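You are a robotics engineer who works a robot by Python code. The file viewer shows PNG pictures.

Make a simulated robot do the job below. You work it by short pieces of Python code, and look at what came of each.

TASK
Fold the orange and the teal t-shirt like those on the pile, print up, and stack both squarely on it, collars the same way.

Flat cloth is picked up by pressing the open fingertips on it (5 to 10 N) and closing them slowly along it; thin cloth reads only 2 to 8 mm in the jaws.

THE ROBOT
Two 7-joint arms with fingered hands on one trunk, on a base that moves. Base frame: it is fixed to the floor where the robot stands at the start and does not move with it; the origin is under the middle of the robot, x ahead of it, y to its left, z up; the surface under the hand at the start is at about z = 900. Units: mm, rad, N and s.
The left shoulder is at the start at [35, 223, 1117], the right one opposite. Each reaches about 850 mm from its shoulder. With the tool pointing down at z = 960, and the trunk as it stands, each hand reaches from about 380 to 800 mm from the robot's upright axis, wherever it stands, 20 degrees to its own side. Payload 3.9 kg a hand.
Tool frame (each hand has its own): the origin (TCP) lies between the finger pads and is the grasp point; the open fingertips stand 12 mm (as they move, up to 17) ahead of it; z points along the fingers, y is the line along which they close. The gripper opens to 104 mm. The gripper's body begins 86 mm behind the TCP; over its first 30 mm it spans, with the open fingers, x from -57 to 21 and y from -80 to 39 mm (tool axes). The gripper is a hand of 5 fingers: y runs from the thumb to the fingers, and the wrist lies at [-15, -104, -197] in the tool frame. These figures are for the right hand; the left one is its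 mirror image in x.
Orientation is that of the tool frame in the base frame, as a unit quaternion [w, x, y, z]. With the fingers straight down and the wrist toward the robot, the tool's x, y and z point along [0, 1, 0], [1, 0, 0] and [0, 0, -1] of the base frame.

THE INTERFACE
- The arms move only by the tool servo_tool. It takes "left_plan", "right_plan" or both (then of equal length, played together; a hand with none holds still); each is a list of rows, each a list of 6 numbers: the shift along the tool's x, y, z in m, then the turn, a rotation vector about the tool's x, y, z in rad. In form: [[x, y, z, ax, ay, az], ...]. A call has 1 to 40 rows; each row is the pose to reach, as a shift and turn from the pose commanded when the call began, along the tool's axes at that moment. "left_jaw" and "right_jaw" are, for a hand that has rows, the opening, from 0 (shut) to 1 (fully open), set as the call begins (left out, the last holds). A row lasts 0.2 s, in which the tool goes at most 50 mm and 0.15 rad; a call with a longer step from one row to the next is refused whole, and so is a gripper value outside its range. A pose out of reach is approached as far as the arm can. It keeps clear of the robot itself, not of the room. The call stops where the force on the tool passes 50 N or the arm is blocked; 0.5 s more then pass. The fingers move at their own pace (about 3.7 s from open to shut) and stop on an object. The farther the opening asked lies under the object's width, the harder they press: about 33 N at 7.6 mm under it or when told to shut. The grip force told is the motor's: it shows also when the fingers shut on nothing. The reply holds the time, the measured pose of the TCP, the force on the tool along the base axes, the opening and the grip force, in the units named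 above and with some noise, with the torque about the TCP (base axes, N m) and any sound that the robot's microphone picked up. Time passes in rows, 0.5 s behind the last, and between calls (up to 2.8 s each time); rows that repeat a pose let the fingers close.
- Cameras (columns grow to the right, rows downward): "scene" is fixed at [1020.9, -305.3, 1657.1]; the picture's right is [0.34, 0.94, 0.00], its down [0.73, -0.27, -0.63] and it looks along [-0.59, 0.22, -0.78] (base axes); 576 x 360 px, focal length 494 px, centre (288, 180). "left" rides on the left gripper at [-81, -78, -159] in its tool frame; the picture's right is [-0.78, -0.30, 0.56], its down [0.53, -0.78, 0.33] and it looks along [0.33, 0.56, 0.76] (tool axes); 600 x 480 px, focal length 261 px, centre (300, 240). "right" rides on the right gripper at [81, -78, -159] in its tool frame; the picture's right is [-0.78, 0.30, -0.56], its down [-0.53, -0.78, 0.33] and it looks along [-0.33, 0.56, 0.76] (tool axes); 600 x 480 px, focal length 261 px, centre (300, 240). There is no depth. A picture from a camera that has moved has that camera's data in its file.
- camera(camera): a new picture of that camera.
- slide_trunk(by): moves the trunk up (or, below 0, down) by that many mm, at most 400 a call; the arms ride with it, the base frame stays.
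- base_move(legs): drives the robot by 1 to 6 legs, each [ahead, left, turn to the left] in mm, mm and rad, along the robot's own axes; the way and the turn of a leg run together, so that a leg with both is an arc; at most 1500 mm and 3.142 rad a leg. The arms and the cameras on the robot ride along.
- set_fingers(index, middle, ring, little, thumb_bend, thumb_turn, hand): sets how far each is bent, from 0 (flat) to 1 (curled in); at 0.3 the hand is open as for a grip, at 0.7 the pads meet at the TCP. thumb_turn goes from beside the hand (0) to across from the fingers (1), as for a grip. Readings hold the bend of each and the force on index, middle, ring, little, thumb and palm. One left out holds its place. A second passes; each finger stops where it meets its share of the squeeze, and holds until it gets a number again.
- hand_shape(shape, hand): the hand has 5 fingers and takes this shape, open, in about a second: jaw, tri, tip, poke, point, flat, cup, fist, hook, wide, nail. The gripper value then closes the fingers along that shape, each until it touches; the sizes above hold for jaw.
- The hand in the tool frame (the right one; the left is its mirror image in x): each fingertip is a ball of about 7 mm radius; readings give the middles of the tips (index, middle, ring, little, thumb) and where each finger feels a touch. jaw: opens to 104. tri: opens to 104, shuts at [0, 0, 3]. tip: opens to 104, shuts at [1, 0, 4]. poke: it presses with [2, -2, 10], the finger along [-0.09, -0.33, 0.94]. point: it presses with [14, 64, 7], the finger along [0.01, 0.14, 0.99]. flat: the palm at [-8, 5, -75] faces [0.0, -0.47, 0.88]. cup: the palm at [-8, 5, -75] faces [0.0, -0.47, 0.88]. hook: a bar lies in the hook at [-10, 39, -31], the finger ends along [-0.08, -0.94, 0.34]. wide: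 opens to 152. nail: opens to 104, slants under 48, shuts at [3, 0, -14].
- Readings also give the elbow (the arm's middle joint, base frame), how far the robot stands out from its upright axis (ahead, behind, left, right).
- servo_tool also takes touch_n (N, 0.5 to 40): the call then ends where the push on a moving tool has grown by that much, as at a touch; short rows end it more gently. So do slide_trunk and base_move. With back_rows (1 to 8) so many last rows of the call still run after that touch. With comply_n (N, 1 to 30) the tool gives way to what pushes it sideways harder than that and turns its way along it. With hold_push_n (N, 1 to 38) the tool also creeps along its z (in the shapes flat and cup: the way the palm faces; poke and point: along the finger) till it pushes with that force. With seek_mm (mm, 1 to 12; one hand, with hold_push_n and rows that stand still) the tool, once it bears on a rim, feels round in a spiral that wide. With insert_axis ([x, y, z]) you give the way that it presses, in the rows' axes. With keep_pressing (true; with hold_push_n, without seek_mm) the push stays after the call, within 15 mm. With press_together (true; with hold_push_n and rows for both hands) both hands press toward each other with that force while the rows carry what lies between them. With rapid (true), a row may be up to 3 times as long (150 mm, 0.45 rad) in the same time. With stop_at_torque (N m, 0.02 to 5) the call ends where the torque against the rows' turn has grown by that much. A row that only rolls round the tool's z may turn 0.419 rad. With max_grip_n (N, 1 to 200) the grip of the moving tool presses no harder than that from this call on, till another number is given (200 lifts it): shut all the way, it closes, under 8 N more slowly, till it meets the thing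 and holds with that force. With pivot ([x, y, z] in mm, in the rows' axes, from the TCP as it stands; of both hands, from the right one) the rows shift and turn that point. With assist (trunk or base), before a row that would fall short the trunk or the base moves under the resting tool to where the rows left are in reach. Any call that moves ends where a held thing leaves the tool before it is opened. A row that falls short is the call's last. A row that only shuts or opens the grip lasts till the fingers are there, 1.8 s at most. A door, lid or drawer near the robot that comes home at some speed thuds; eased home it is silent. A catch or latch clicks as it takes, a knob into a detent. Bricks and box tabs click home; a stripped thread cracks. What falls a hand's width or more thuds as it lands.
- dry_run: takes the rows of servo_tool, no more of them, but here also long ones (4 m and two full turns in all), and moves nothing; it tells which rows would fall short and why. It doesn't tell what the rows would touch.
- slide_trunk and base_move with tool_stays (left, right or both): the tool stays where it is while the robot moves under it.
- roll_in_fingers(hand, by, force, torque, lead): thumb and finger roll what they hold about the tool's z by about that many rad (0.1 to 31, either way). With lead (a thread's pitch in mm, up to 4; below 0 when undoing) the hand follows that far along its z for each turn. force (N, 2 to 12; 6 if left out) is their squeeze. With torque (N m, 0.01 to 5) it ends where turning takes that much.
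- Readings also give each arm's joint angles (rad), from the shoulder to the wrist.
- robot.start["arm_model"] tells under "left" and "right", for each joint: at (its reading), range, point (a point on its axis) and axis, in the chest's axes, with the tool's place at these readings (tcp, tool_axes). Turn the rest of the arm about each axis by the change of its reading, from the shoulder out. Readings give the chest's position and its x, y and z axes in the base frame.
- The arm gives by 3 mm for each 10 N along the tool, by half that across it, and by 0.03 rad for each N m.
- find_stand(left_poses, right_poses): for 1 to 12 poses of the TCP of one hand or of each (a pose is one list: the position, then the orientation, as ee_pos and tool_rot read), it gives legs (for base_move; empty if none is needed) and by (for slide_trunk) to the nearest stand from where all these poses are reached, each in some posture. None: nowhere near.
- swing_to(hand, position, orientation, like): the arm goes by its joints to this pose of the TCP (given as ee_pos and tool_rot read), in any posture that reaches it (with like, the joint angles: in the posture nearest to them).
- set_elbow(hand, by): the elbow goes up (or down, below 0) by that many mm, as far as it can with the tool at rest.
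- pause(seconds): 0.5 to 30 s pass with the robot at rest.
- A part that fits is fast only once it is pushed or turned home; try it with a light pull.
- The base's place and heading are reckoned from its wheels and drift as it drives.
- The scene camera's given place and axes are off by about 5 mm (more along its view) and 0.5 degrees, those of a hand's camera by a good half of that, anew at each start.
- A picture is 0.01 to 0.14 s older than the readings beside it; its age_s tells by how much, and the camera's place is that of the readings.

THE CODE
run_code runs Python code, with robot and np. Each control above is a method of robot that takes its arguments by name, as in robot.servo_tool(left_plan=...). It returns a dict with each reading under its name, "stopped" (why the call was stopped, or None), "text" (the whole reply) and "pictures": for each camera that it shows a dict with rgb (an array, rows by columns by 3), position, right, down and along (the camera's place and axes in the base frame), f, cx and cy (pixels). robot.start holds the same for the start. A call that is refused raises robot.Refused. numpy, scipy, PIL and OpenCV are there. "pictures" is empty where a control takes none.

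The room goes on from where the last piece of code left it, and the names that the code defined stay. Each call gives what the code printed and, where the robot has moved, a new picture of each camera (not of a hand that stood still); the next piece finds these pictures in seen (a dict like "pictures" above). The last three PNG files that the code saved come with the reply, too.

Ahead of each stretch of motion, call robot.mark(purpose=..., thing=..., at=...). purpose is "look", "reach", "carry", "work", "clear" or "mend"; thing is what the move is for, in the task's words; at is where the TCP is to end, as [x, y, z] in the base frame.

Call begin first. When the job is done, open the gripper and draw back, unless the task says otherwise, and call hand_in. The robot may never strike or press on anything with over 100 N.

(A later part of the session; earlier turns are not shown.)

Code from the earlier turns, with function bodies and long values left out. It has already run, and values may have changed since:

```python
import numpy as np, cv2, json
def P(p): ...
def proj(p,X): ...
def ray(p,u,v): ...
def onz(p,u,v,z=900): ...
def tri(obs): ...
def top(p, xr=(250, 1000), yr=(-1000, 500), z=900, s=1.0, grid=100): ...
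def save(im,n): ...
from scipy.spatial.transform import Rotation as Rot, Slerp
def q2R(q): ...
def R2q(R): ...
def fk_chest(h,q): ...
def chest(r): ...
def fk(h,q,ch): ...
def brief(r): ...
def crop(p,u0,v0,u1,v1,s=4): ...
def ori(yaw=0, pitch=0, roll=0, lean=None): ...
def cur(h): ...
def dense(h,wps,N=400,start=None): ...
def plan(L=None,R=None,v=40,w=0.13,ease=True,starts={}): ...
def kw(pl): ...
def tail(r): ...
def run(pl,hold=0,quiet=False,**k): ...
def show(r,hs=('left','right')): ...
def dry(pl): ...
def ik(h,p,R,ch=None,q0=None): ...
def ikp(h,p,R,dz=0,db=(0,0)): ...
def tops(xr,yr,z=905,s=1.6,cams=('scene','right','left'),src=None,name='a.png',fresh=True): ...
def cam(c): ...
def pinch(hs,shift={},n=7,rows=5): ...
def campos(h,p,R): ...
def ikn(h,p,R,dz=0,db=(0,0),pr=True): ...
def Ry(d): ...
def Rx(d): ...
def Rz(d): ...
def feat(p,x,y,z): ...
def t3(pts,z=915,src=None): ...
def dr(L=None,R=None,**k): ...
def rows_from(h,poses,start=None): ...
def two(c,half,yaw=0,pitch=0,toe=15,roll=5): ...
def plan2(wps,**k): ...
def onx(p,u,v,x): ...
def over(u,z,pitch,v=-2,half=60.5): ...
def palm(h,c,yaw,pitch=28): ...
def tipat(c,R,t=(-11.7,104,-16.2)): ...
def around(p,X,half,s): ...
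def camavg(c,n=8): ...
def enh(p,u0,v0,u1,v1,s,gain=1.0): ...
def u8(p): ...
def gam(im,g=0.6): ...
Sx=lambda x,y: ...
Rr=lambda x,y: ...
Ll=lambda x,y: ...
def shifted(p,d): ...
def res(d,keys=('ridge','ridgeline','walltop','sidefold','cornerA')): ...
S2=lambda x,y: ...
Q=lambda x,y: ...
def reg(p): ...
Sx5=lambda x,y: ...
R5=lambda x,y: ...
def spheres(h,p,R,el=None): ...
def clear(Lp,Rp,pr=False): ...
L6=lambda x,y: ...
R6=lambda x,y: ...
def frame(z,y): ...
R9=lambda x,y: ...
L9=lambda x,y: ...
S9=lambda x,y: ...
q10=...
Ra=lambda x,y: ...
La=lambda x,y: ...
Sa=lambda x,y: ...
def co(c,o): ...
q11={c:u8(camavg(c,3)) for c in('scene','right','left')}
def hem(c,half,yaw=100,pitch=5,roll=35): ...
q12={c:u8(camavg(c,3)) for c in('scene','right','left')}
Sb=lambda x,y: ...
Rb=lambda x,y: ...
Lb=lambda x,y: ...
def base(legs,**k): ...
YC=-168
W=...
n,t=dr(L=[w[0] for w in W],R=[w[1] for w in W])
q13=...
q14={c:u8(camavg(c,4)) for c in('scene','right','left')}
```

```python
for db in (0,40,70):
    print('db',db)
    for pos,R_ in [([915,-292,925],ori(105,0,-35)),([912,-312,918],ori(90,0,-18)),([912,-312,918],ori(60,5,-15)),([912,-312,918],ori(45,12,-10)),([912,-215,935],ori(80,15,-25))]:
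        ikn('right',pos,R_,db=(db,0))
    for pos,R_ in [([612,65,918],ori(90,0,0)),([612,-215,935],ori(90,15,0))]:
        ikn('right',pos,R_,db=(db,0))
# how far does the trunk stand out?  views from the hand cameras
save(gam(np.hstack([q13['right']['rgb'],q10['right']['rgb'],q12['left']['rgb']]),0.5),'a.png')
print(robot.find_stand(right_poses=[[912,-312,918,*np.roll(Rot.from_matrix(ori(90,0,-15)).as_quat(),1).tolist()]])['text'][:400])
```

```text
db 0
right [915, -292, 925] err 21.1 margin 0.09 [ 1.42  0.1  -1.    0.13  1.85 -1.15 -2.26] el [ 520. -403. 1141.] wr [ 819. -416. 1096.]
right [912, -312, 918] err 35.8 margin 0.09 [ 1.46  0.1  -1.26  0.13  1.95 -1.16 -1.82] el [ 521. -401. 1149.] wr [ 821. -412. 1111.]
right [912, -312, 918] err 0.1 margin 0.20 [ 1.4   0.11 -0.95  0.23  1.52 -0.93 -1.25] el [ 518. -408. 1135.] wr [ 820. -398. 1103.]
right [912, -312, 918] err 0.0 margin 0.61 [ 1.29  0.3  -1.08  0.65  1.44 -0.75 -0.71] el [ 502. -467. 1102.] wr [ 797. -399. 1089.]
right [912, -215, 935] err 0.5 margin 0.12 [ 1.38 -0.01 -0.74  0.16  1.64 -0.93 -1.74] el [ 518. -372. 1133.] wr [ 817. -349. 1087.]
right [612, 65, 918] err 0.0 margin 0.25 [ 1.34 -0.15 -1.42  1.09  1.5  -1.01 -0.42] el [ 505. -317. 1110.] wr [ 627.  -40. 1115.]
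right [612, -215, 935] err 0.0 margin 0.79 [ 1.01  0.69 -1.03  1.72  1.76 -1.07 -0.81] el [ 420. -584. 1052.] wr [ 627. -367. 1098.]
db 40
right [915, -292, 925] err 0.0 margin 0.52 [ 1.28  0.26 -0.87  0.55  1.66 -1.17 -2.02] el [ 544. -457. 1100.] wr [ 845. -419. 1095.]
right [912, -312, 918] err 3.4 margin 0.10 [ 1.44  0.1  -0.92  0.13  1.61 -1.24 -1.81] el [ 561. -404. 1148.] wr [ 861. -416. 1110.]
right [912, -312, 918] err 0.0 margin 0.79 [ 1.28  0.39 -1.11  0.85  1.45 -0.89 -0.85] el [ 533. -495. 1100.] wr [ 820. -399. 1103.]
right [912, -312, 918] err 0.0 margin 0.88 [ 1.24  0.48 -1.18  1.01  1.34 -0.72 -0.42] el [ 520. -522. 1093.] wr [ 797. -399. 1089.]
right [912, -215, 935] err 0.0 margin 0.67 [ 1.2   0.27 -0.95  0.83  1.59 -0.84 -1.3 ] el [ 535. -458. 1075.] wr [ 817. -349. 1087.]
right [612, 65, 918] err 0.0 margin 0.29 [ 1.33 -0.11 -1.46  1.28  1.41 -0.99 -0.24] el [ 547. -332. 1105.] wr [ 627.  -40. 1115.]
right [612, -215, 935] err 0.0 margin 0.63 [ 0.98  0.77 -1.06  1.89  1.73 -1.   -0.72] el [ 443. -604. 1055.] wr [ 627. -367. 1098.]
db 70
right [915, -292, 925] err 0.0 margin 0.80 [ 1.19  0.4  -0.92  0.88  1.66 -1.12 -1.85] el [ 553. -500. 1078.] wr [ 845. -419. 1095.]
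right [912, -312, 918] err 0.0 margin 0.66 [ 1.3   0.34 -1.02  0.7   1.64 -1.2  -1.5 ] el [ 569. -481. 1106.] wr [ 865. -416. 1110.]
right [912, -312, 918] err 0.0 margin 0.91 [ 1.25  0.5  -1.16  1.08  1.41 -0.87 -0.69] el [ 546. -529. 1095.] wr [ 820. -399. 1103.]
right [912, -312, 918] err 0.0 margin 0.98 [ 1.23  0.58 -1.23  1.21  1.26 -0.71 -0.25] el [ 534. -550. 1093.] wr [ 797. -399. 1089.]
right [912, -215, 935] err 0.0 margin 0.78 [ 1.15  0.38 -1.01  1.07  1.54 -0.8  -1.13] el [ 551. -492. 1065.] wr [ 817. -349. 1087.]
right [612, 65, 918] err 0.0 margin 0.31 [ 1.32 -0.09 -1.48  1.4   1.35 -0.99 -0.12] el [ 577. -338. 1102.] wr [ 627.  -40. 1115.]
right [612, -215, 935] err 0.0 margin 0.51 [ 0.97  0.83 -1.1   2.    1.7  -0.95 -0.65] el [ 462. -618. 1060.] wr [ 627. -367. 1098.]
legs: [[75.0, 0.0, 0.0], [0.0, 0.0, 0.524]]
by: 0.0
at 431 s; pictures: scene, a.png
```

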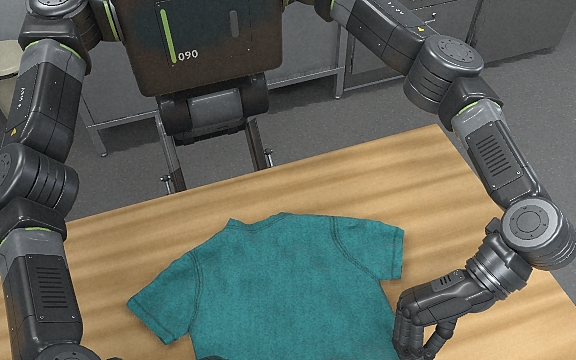

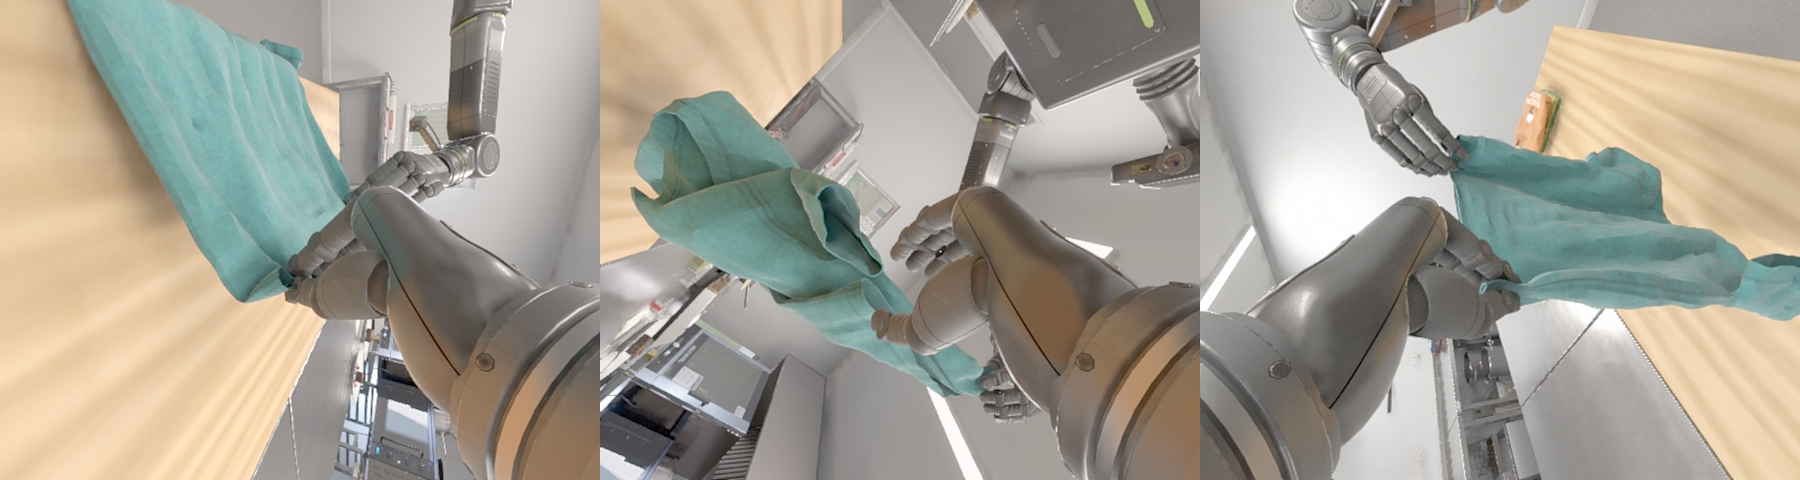

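```python
save(gam(np.hstack([crop(q13['scene'],110,0,290,160,5),crop(q14['scene'],130,30,310,190,5)]),0.55),'a.png')
def mv(p,d):
    q=dict(p); q['position']=np.array(p['position'],float)+d; return q
a=mv(q13['scene'],[104.7,166,0]); b=mv(q14['scene'],[-175,166.9,0])
print(tri([(a,167,33),(b,186,99)]),tri([(a,211,52),(b,243,112)]))
print(tri([(mv(q11['scene'],[-131,-26,0]),283,20),(b,188,55)]))
```

```text
(array([-74.3602287 , -54.27175843, 865.93860857]), [[-1.8, 0.4], [2.0, -0.5]]) (array([-74.75420716,  69.22464447, 777.64812576]), [[2.2, -1.2], [-2.5, 1.3]])
(array([ 111.90983397,  -56.01792281, 1121.87062927]), [[-0.0, -0.1], [0.0, 0.1]])
at 431 s; pictures: a.png
```

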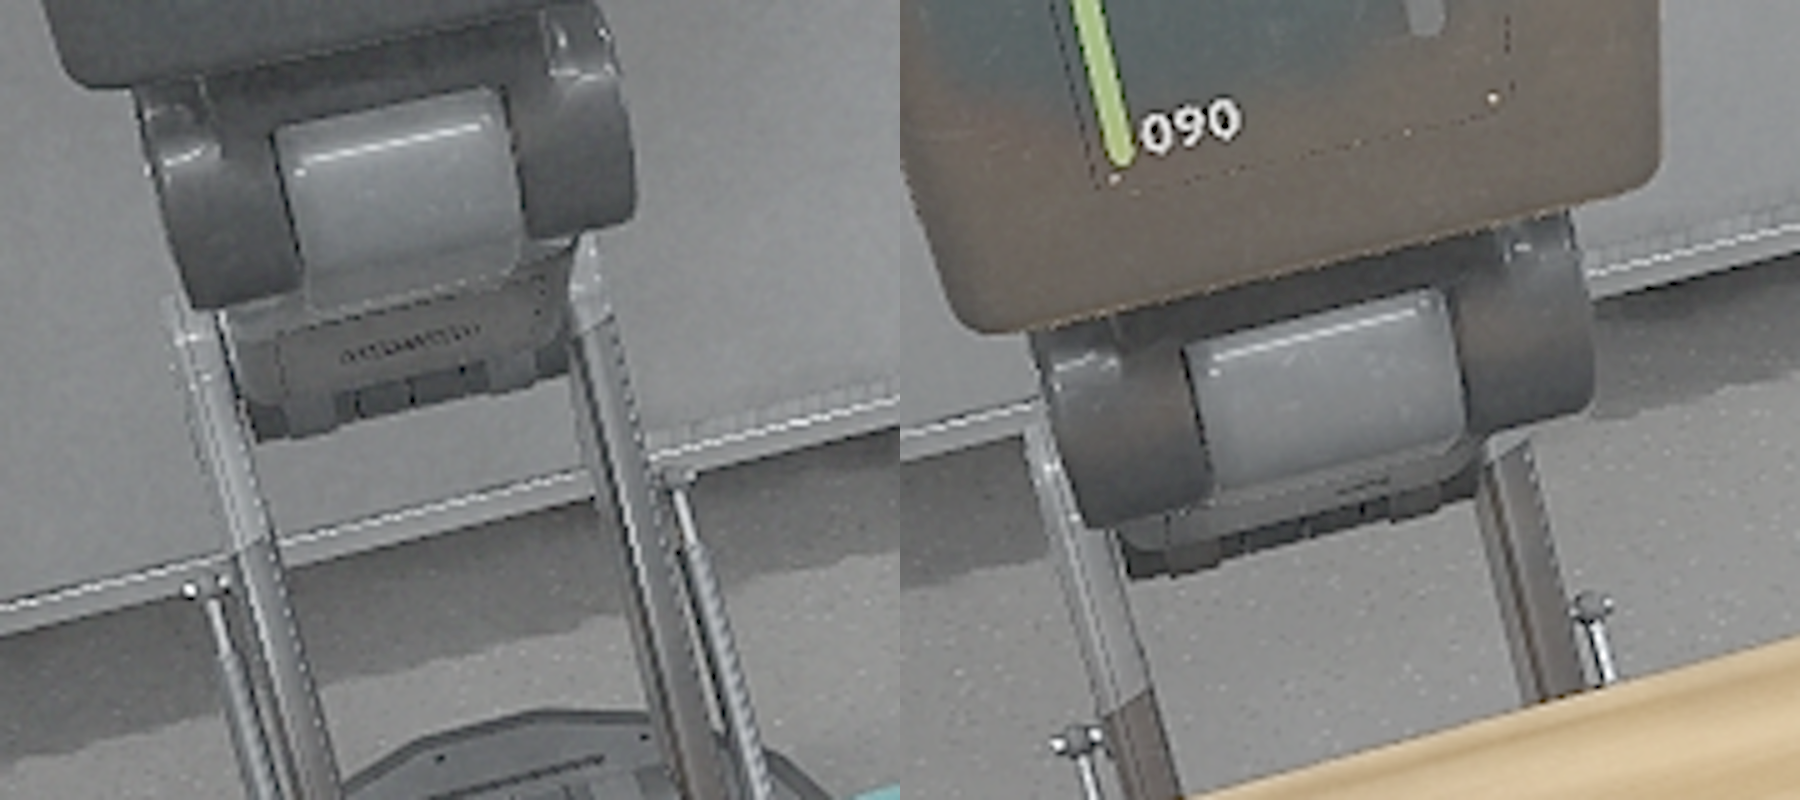

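```python
robot.mark(purpose='work',thing='teal t-shirt (lay the hem down)',at=[908,-291,926])
r=base([[45,-3,-0.008]],tool_stays='both')
Lw=[([890,-48,965],ori(-110,0,36)),([911,-52,926],ori(-100,0,30))]
Rw=[([888,-287,965],ori(110,0,-36)),([907,-291,926],ori(100,0,-30))]
n,t=dr(L=Lw,R=Rw); print(n,t)
if all('short' not in x for x in t):
    r=run(plan(L=Lw,R=Rw,v=25))
    q15={c:u8(camavg(c,2)) for c in('scene','right','left')}
    save(gam(np.hstack([top(q15[c],xr=(600,980),yr=(-480,150),z=905,s=1.5,grid=50) for c in('left','right')]),0.7),'b.png')
```

```text
base [214.4, -174.6, -0.005] None
t 432.9 stopped None chest z 1190.4 []
  left [853.3, -42.5, 1006.8] F [-0.1, -0.4, 0.5] w 0.0 g 33.2 ff [0.0, 0.1, 0.0, 0.1, 0.0, 0.0] q [1.42, 0.57, -1.26, 1.03, 2.11, -1.16, -2.03] el [520.0, 212.0, 1145.0]
  right [855.0, -282.1, 1006.3] F [0.1, 0.6, -1.0] w 0.0 g 32.6 ff [0.0, 0.0, 0.0, 0.0, 0.0, 0.1] q [1.29, 0.46, -0.95, 1.0, 1.84, -1.3, -1.98] el [525.0, -526.0, 1110.0]
4 ['every row is in reach']
t 434.8 stopped None chest z 1190.4 [("left joints allow a turn about the tool's z of", [0.175, -0.698]), ("right joints allow a turn about the tool's z of", [0.873, -0.175])]
  left [912.1, -53.1, 925.8] F [-0.5, -1.6, 0.4] w 0.0 g 32.7 ff [0.1, 0.1, 0.0, 0.0, 0.0, 0.0] q [1.39, 0.32, -1.32, 0.63, 2.0, -1.03, -1.85] el [548.0, 135.0, 1128.0]
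  right [908.0, -290.3, 925.0] F [0.1, 2.3, -0.5] w 0.0 g 32.7 ff [0.0, 0.0, 0.1, 0.0, 0.0, 0.0] q [1.3, 0.29, -1.01, 0.65, 1.69, -1.13, -1.8] el [543.0, -472.0, 1105.0]
at 435 s; pictures: scene, right, left, b.png
```

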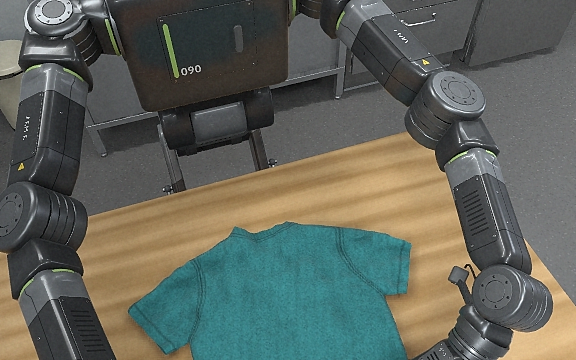

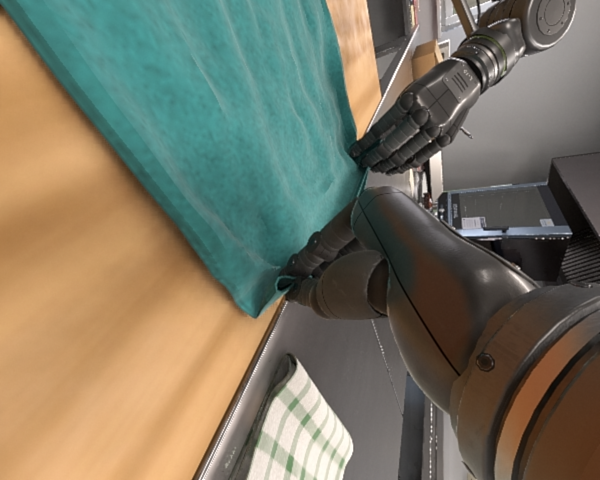

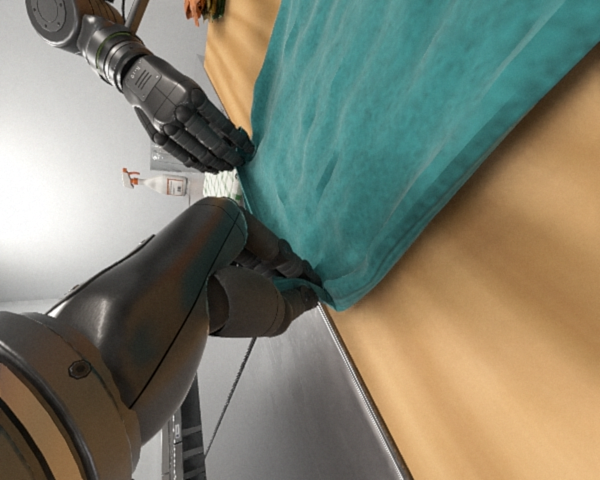

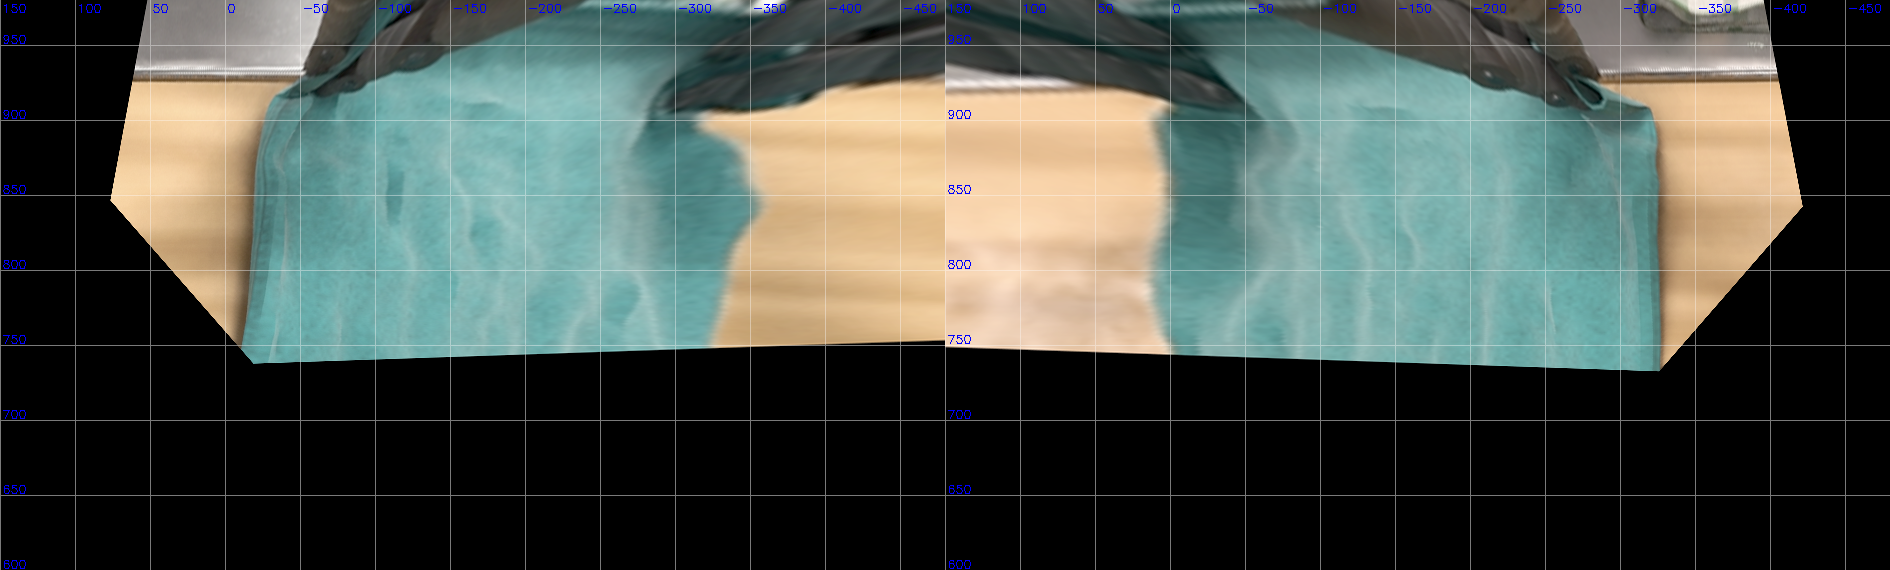

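```python
Lp=cur('left')
Rw=[([904,-318,927],ori(98,0,-28)),([880,-325,985],ori(95,0,-22)),([720,-150,1030],ori(85,0,-5)),([645,20,1000],ori(80,0,0))]
for w in Rw: print(clear(Lp,w))
print(clear(Lp,([640,65,918],ori(80,0,0))),clear(Lp,([640,65,918],ori(70,8,0))))
n,t=dr(R=Rw); print(n,t)
save(gam(top(q15['scene'],xr=(380,950),yr=(-480,150),z=905,s=2,grid=50),0.7),'a.png')
```

```text
([118.0, 5.0, 5.0], 0, np.float64(0.58), 0, np.float64(0.63))
([134.0, 5.0, 5.0], 0, np.float64(0.58), 0, np.float64(0.74))
([83.0, 6.0, 4.0], 0, np.float64(0.58), 0, np.float64(0.79))
([-21.0, 13.0, 5.0], 0, np.float64(0.58), 0, np.float64(0.41))
([2.0, 13.0, 7.0], 0, np.float64(0.58), 0, np.float64(0.27)) ([12.0, 13.0, 6.0], 0, np.float64(0.58), 0, np.float64(0.36))
13 ['every row is in reach']
at 435 s; pictures: scene, a.png
```

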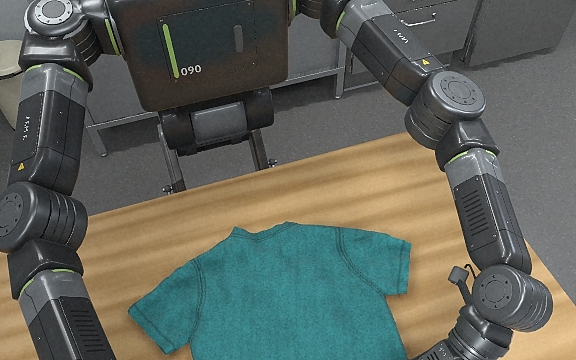

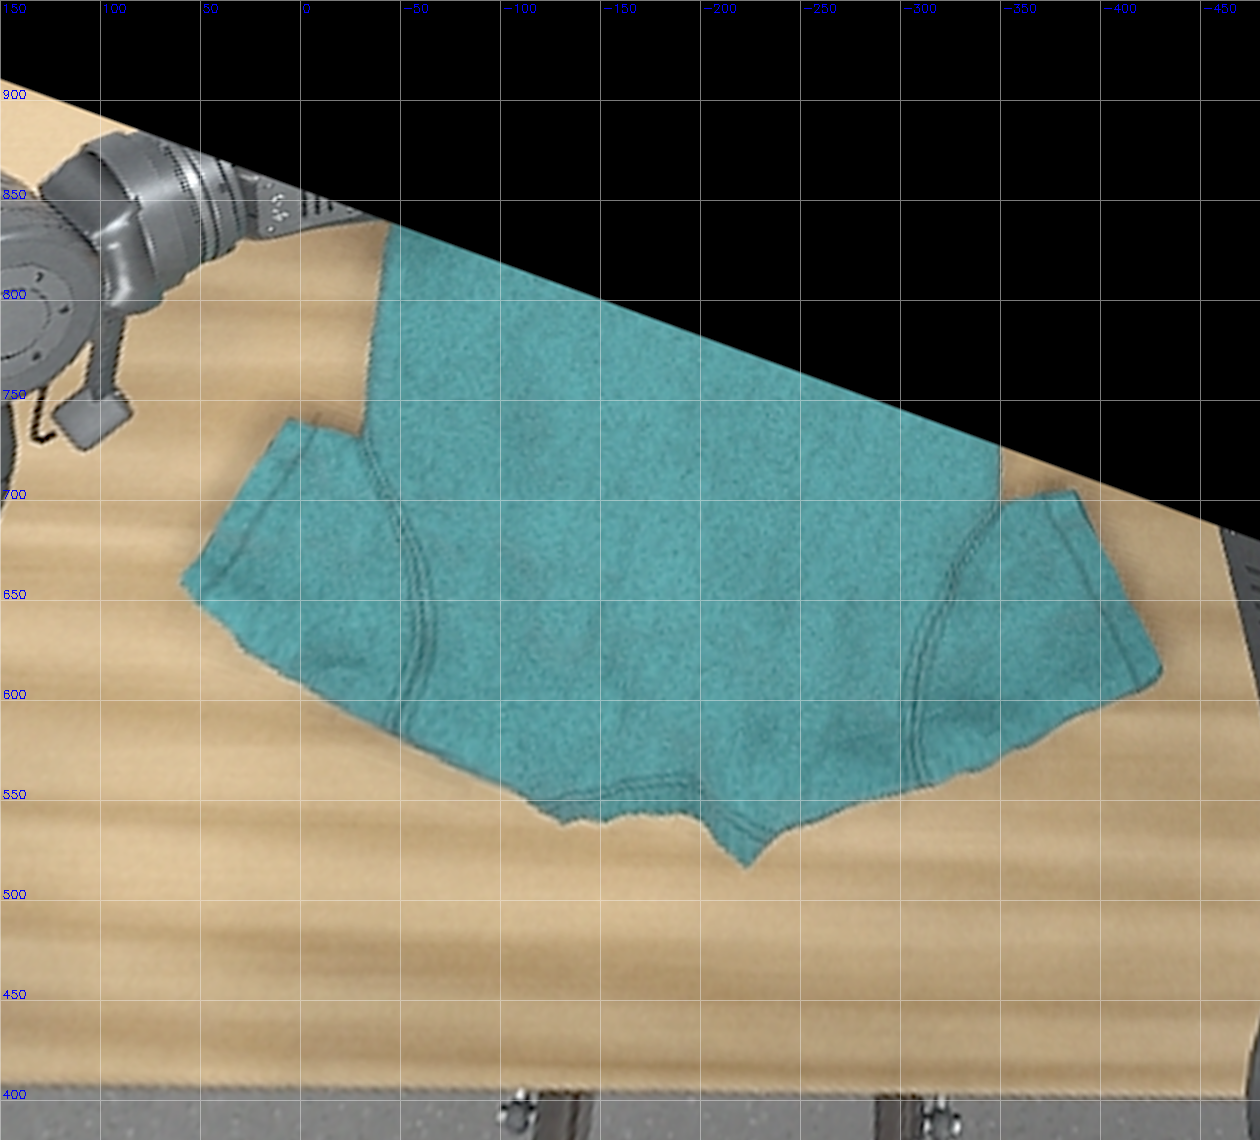

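```python
for y,pt in [(60,0),(60,6),(50,6)]: print(clear(Lp,([645,55,918],ori(y,pt,0))),clear(Lp,([640,0,985],ori(y,pt,0))))
Rw=[([880,-325,985],ori(95,0,-22)),([730,-170,1020],ori(75,3,-8)),([630,-25,1000],ori(58,4,0))]
robot.mark(purpose='clear',thing='teal t-shirt (right hem corner)',at=[880,-325,985])
r=run(plan(R=[([905,-316,926],ori(98,0,-28))],v=5,ease=False),right_jaw=0.3,quiet=True)
robot.mark(purpose='reach',thing='teal t-shirt (left sleeve)',at=[645,55,918])
r=run(plan(R=Rw,v=40))
q16={c:u8(camavg(c,3)) for c in('scene','right','left')}
save(gam(top(q16['right'],xr=(480,980),yr=(-480,150),z=905,s=2,grid=50),0.7),'a.png')
save(gam(np.hstack([top(q16[c],xr=(480,980),yr=(-480,150),z=905,s=1.5,grid=50) for c in('left','scene')]),0.7),'b.png')
```

```text
([9.0, 13.0, 6.0], 0, np.float64(0.58), 0, np.float64(0.31)) ([6.0, 13.0, 5.0], 0, np.float64(0.58), 0, np.float64(0.48))
([14.0, 13.0, 6.0], 0, np.float64(0.58), 0, np.float64(0.36)) ([8.0, 13.0, 5.0], 0, np.float64(0.58), 0, np.float64(0.53))
([12.0, 15.0, 10.0], 0, np.float64(0.58), 0, np.float64(0.34)) ([12.0, 13.0, 5.0], 0, np.float64(0.58), 0, np.float64(0.51))
t 440.3 stopped None chest z 1191.2 [("right joints allow a turn about the tool's z of", [2.094, -2.094])]
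  right [630.5, -23.7, 1001.6] F [0.3, -0.4, -1.1] w 32.7 g 0.1 ff [0.1, 0.0, 0.1, 0.1, 0.0, 0.0] q [1.36, 0.15, -1.31, 1.77, 1.0, -1.22, 0.57] el [554.0, -425.0, 1119.0]
at 440 s; pictures: scene, right, a.png, b.png
```

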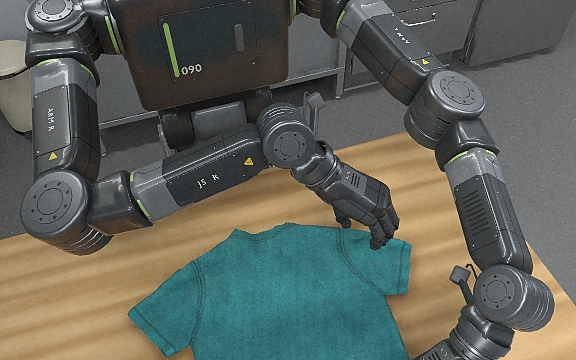

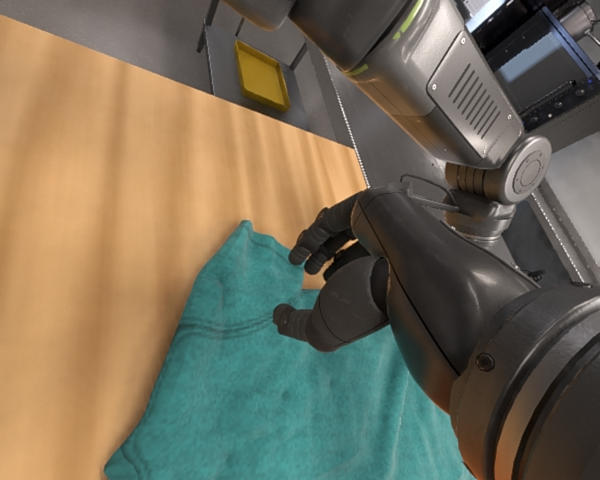

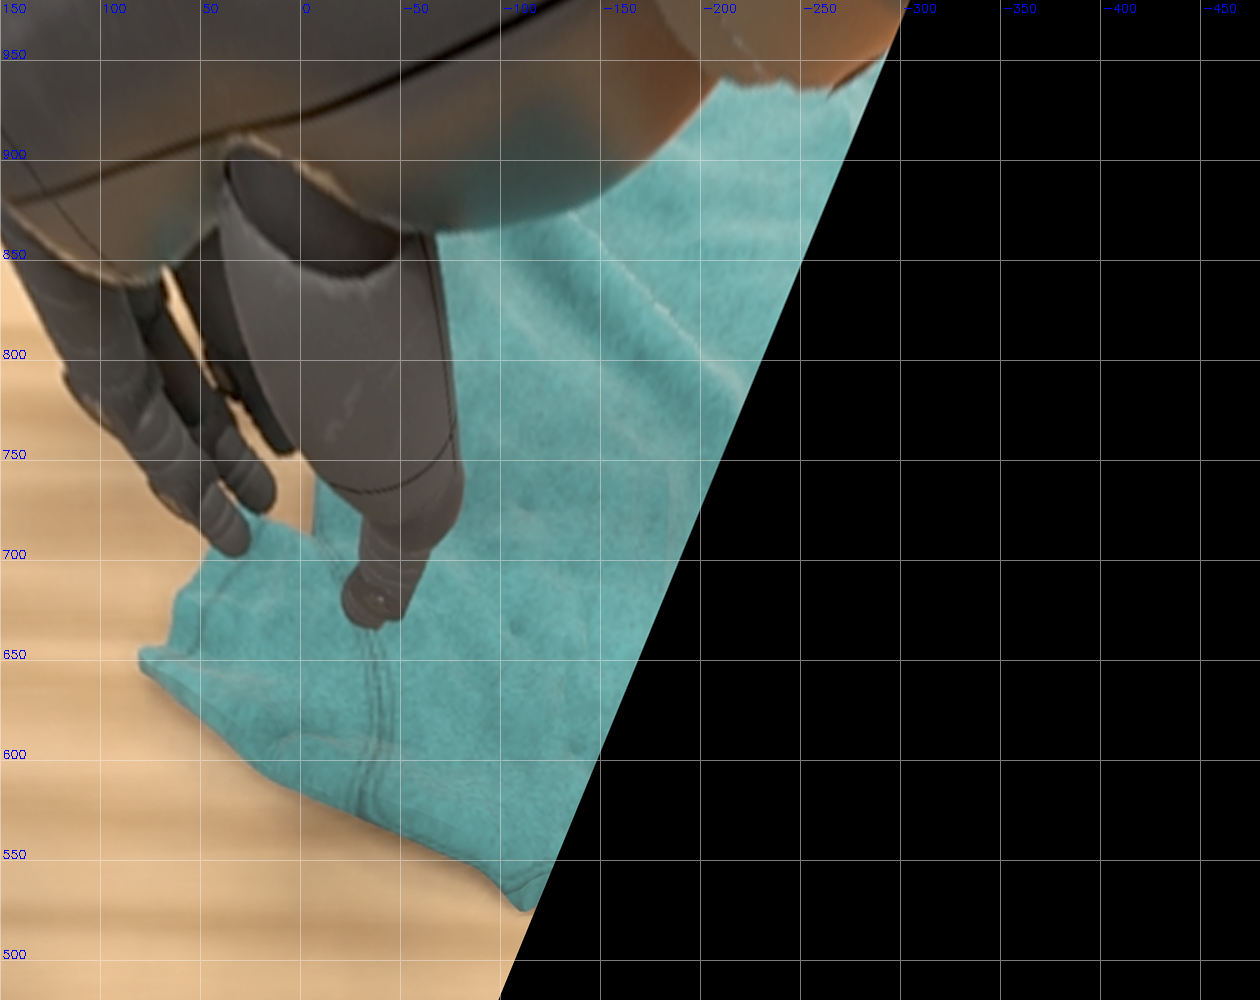

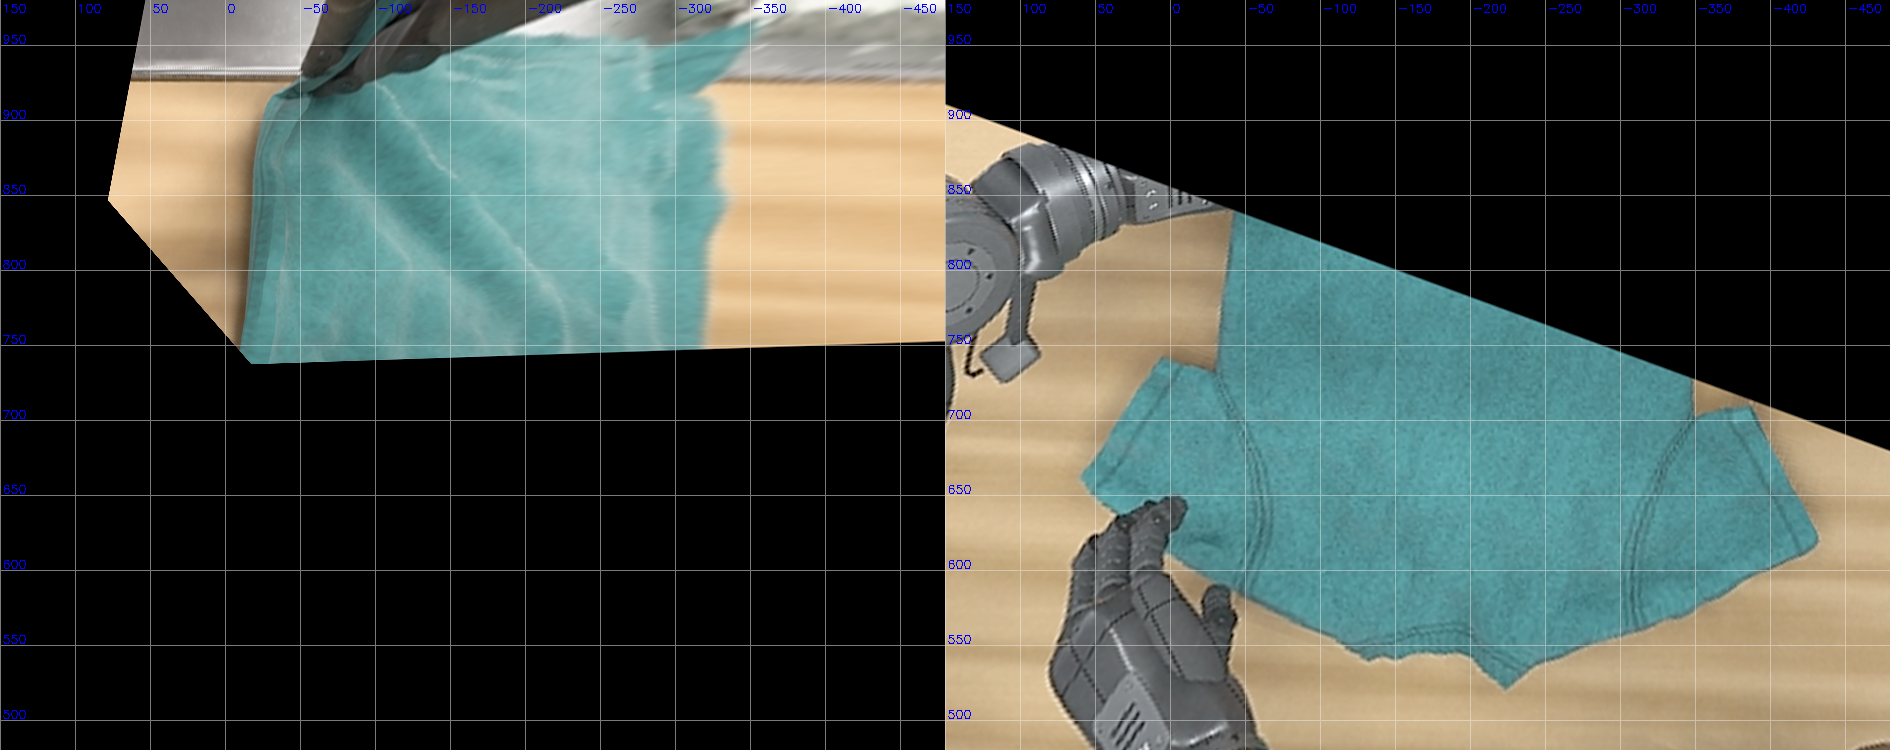

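```python
O=np.array([702.5,-168.5]); AN=-4.6
def sf(u,v,z):
    a=np.radians(AN); return np.array([O[0]+u*np.cos(a)-v*np.sin(a),O[1]+u*np.sin(a)+v*np.cos(a),z])
def uv(p):
    a=np.radians(AN); d=np.array(p[:2])-O; return np.array([d@[np.cos(a),np.sin(a)],d@[-np.sin(a),np.cos(a)]]).round(1)
print(uv(cur('left')[0]))
Lw=[(sf(200,128,934),ori(-98,0,28)),(sf(200,113,949),ori(-97,-3,26)),(sf(200,88,955),ori(-96,-8,25)),(sf(200,70,946),ori(-95,-12,24)),(sf(200,60,935),ori(-95,-15,24))]
Rw=[(sf(-76,192,942),ori(57,4,0)),(sf(-76,160,982),ori(65,6,0)),(sf(-76,92,1005),ori(80,10,0)),(sf(-76,22,980),ori(95,13,0)),(sf(-76,-17,940),ori(102,15,0))]
for a,b in zip(Lw,Rw): print(clear(a,b))
RS=ori(55,2,0); PS=np.array([648,46,921.])
print(clear(cur('left'),(PS,RS)))
n,t=dr(R=[([642,28,965],RS),(PS,RS)]); print(n,t)
if all('short' not in x for x in t):
    robot.mark(purpose='reach',thing='teal t-shirt (left sleeve)',at=[648,46,914])
    r=run(plan(R=[([643,30,962],RS),(PS+[0,0,15],RS),(PS,RS)],v=30))
    r=pinch(['right'],{'right':-8},n=8,rows=6)
    robot.mark(purpose='work',thing='teal t-shirt (fold the left side in)',at=Rw[-1][0].round().tolist())
    r=run(plan(L=Lw[:1],R=Rw[:1],v=15))
```

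```text
[199.4 133.3]
([14.0, 13.0, 6.0], 0, np.float64(0.55), 0, np.float64(0.42))
([13.0, 13.0, 6.0], 0, np.float64(0.55), 0, np.float64(0.55))
([36.0, 13.0, 5.0], 0, np.float64(0.55), 0, np.float64(0.74))
([78.0, 10.0, 5.0], 0, np.float64(0.48), 0, np.float64(0.76))
([103.0, 10.0, 5.0], 0, np.float64(0.43), 0, np.float64(0.82))
([12.0, 13.0, 6.0], 0, np.float64(0.56), 0, np.float64(0.35))
4 ['every row is in reach']
t 441.7 stopped None chest z 1191.3 [("right joints allow a turn about the tool's z of", [1.047, -1.396])]
  right [648.3, 46.3, 920.3] F [0.4, -0.6, -1.0] w 32.7 g 0.0 ff [0.1, 0.0, 0.0, 0.0, 0.1, 0.0] q [1.36, -0.06, -1.54, 1.44, 0.94, -1.01, 0.65] el [552.0, -355.0, 1115.0]
t 443.4 stopped None chest z 1191.3 [('left_mean force', [-0.37, 1.07, 0.28]), ('right_mean force', [-0.11, -0.86, 4.12]), ("right joints allow a turn about the tool's z of", [1.047, -1.396])]
  right [648.6, 48.4, 910.6] F [0.5, 0.1, 3.8] w 26.2 g 3.7 ff [0.0, 0.0, 0.1, 0.0, 0.0, 0.0] q [1.34, -0.06, -1.54, 1.43, 0.92, -0.99, 0.64] el [551.0, -354.0, 1109.0]
t 445.5 stopped None chest z 1191.3 [('left_mean force', [-0.4, 1.07, 0.37]), ('right_mean force', [1.73, 1.3, 9.11]), ('right_touch', [[7.6, 13.2, 12.0], None, None, None, None]), ("right joints allow a turn about the tool's z of", [1.047, -1.396])]
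  right [644.3, 42.8, 910.7] F [1.9, 1.1, 9.9] w 7.4 g 32.6 ff [2.6, 0.1, 0.0, 0.0, 0.0, 0.0] q [1.34, -0.04, -1.54, 1.47, 0.9, -1.0, 0.66] el [551.0, -361.0, 1106.0]
t 447.8 stopped None chest z 1191.3 [("left joints allow a turn about the tool's z of", [0.175, -0.698]), ("right joints allow a turn about the tool's z of", [1.222, -1.571])]
  left [912.8, -57.2, 932.7] F [-0.4, 1.0, 0.5] w 0.0 g 32.4 ff [0.1, 0.0, 0.0, 0.0, 0.0, 0.0] q [1.41, 0.28, -1.33, 0.58, 1.98, -1.05, -1.78] el [552.0, 124.0, 1136.0]
  right [642.6, 26.3, 936.2] F [0.5, -0.3, -0.7] w 0.4 g 33.2 ff [0.2, 0.0, 0.1, 0.1, 0.0, 0.0] q [1.37, 0.02, -1.51, 1.56, 0.94, -1.02, 0.64] el [555.0, -381.0, 1117.0]
at 448 s; pictures: scene, right, left
```

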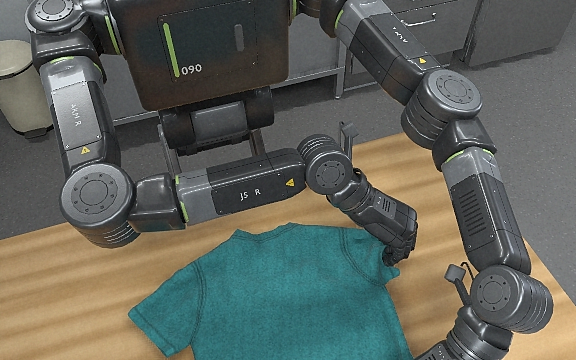

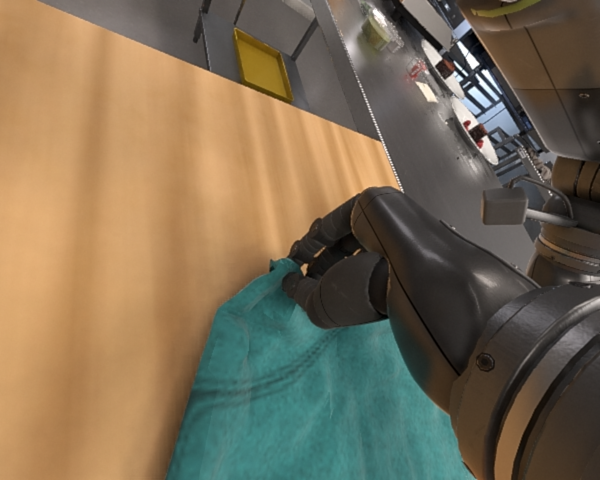

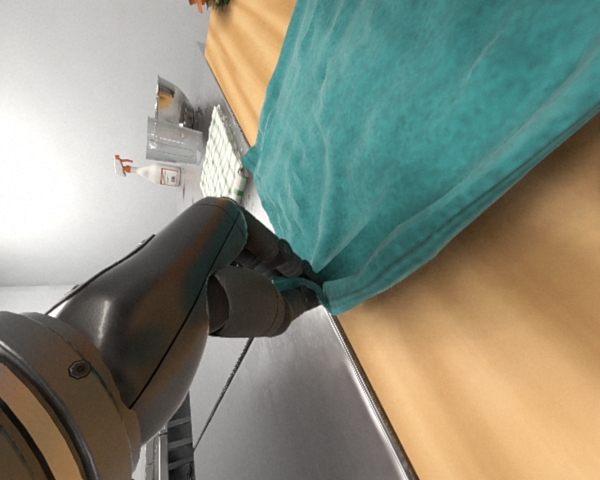

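```python
r=run(plan(L=Lw[1:],R=Rw[1:],v=25))
q17={c:u8(camavg(c,3)) for c in('scene','right','left')}
def reg2(p): return shifted(p,[-13,20])
def marks(im,xr,yr,s,vs=(87,-87,0)):
    for v in vs:
        a=sf(-200,v,0); b=sf(260,v,0); f=lambda p:(int((yr[1]-p[1])*s),int((xr[1]-p[0])*s)); cv2.line(im,f(a),f(b),(255,0,0),1)
    return im
def view(q,z=912,xr=(480,980),yr=(-450,100),s=1.2,cams=('scene','right','left')):
    save(np.hstack([marks(gam(top(reg2(q[c]) if c=='scene' else q[c],xr=xr,yr=yr,z=z,s=s,grid=50),0.7),xr,yr,s) for c in cams]),'a.png')
view(q17)
```

```text
t 451.4 stopped None chest z 1190.9 [("left joints allow a turn about the tool's z of", [0.0, -0.524]), ("right joints allow a turn about the tool's z of", [3.316, -2.443])]
  left [906.9, -125.6, 935.1] F [-0.5, 1.0, 0.4] w 0.0 g 33.5 ff [0.0, 0.1, 0.0, 0.1, 0.1, 0.0] q [1.52, 0.05, -1.57, 0.51, 1.82, -1.04, -1.48] el [564.0, 49.0, 1164.9]
  right [626.2, -179.1, 939.6] F [0.8, -0.4, -0.6] w 0.4 g 33.0 ff [0.0, 0.0, 0.0, 0.0, 0.0, 0.0] q [1.17, 0.61, -1.24, 1.69, 1.92, -1.06, -0.94] el [491.0, -567.0, 1079.0]
at 453 s; pictures: scene, right, left, a.png
```

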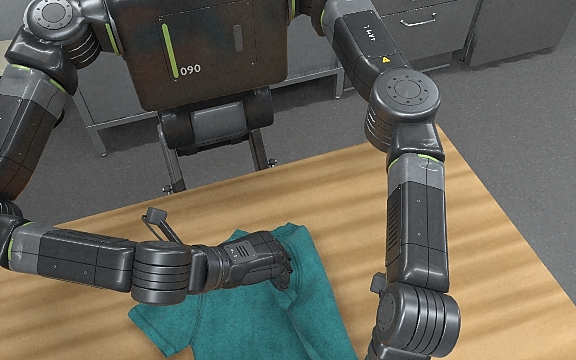

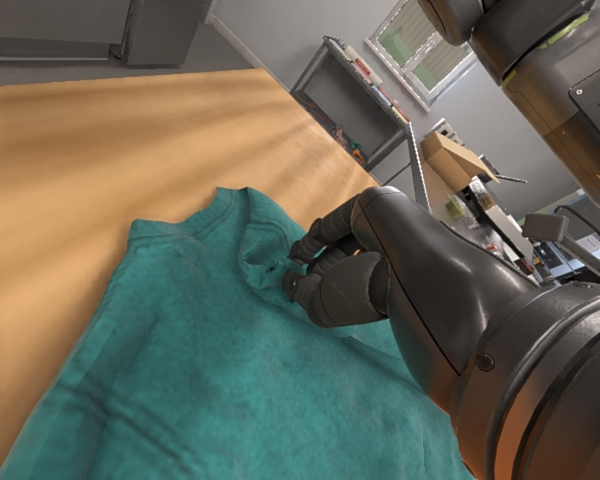

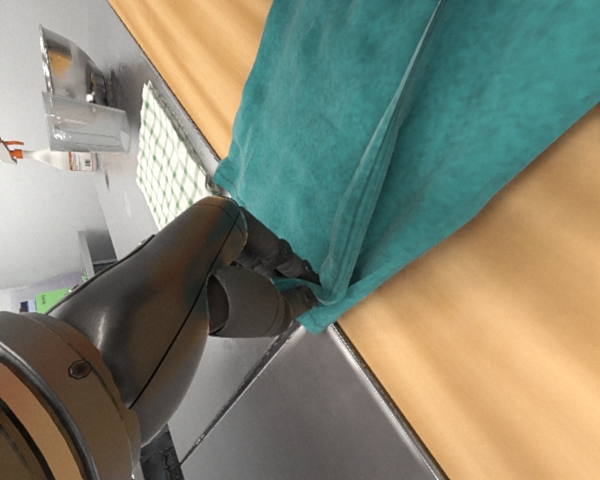

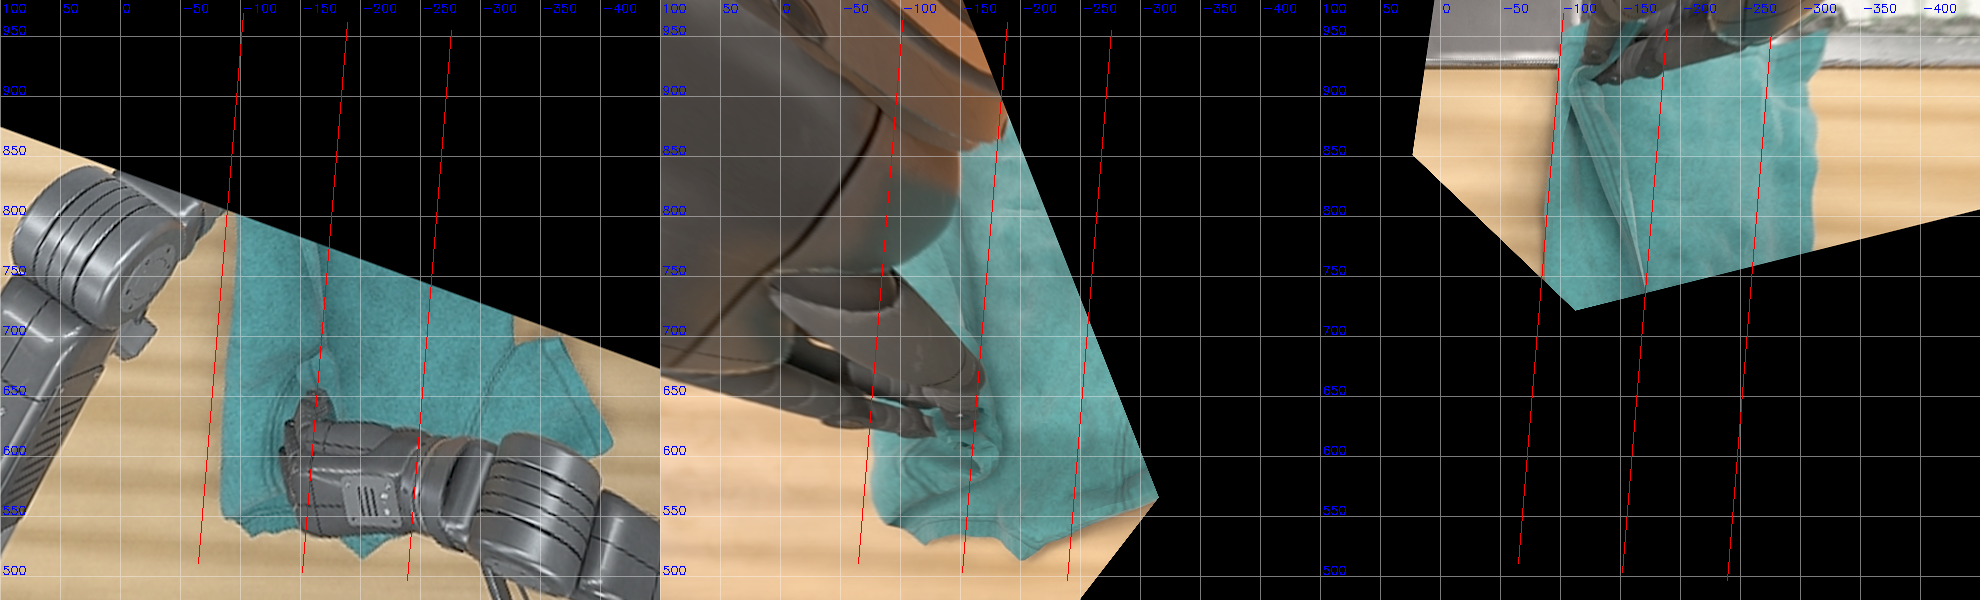

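```python
save(gam(crop(q17['right'],110,160,410,400,4),0.55),'a.png')
save(gam(crop(q17['left'],200,120,480,360,4),0.55),'b.png')
save(gam(crop(q17['scene'],200,205,380,360,6),0.55),'c.png')
```

```text
at 453 s; pictures: a.png, b.png, c.png
```

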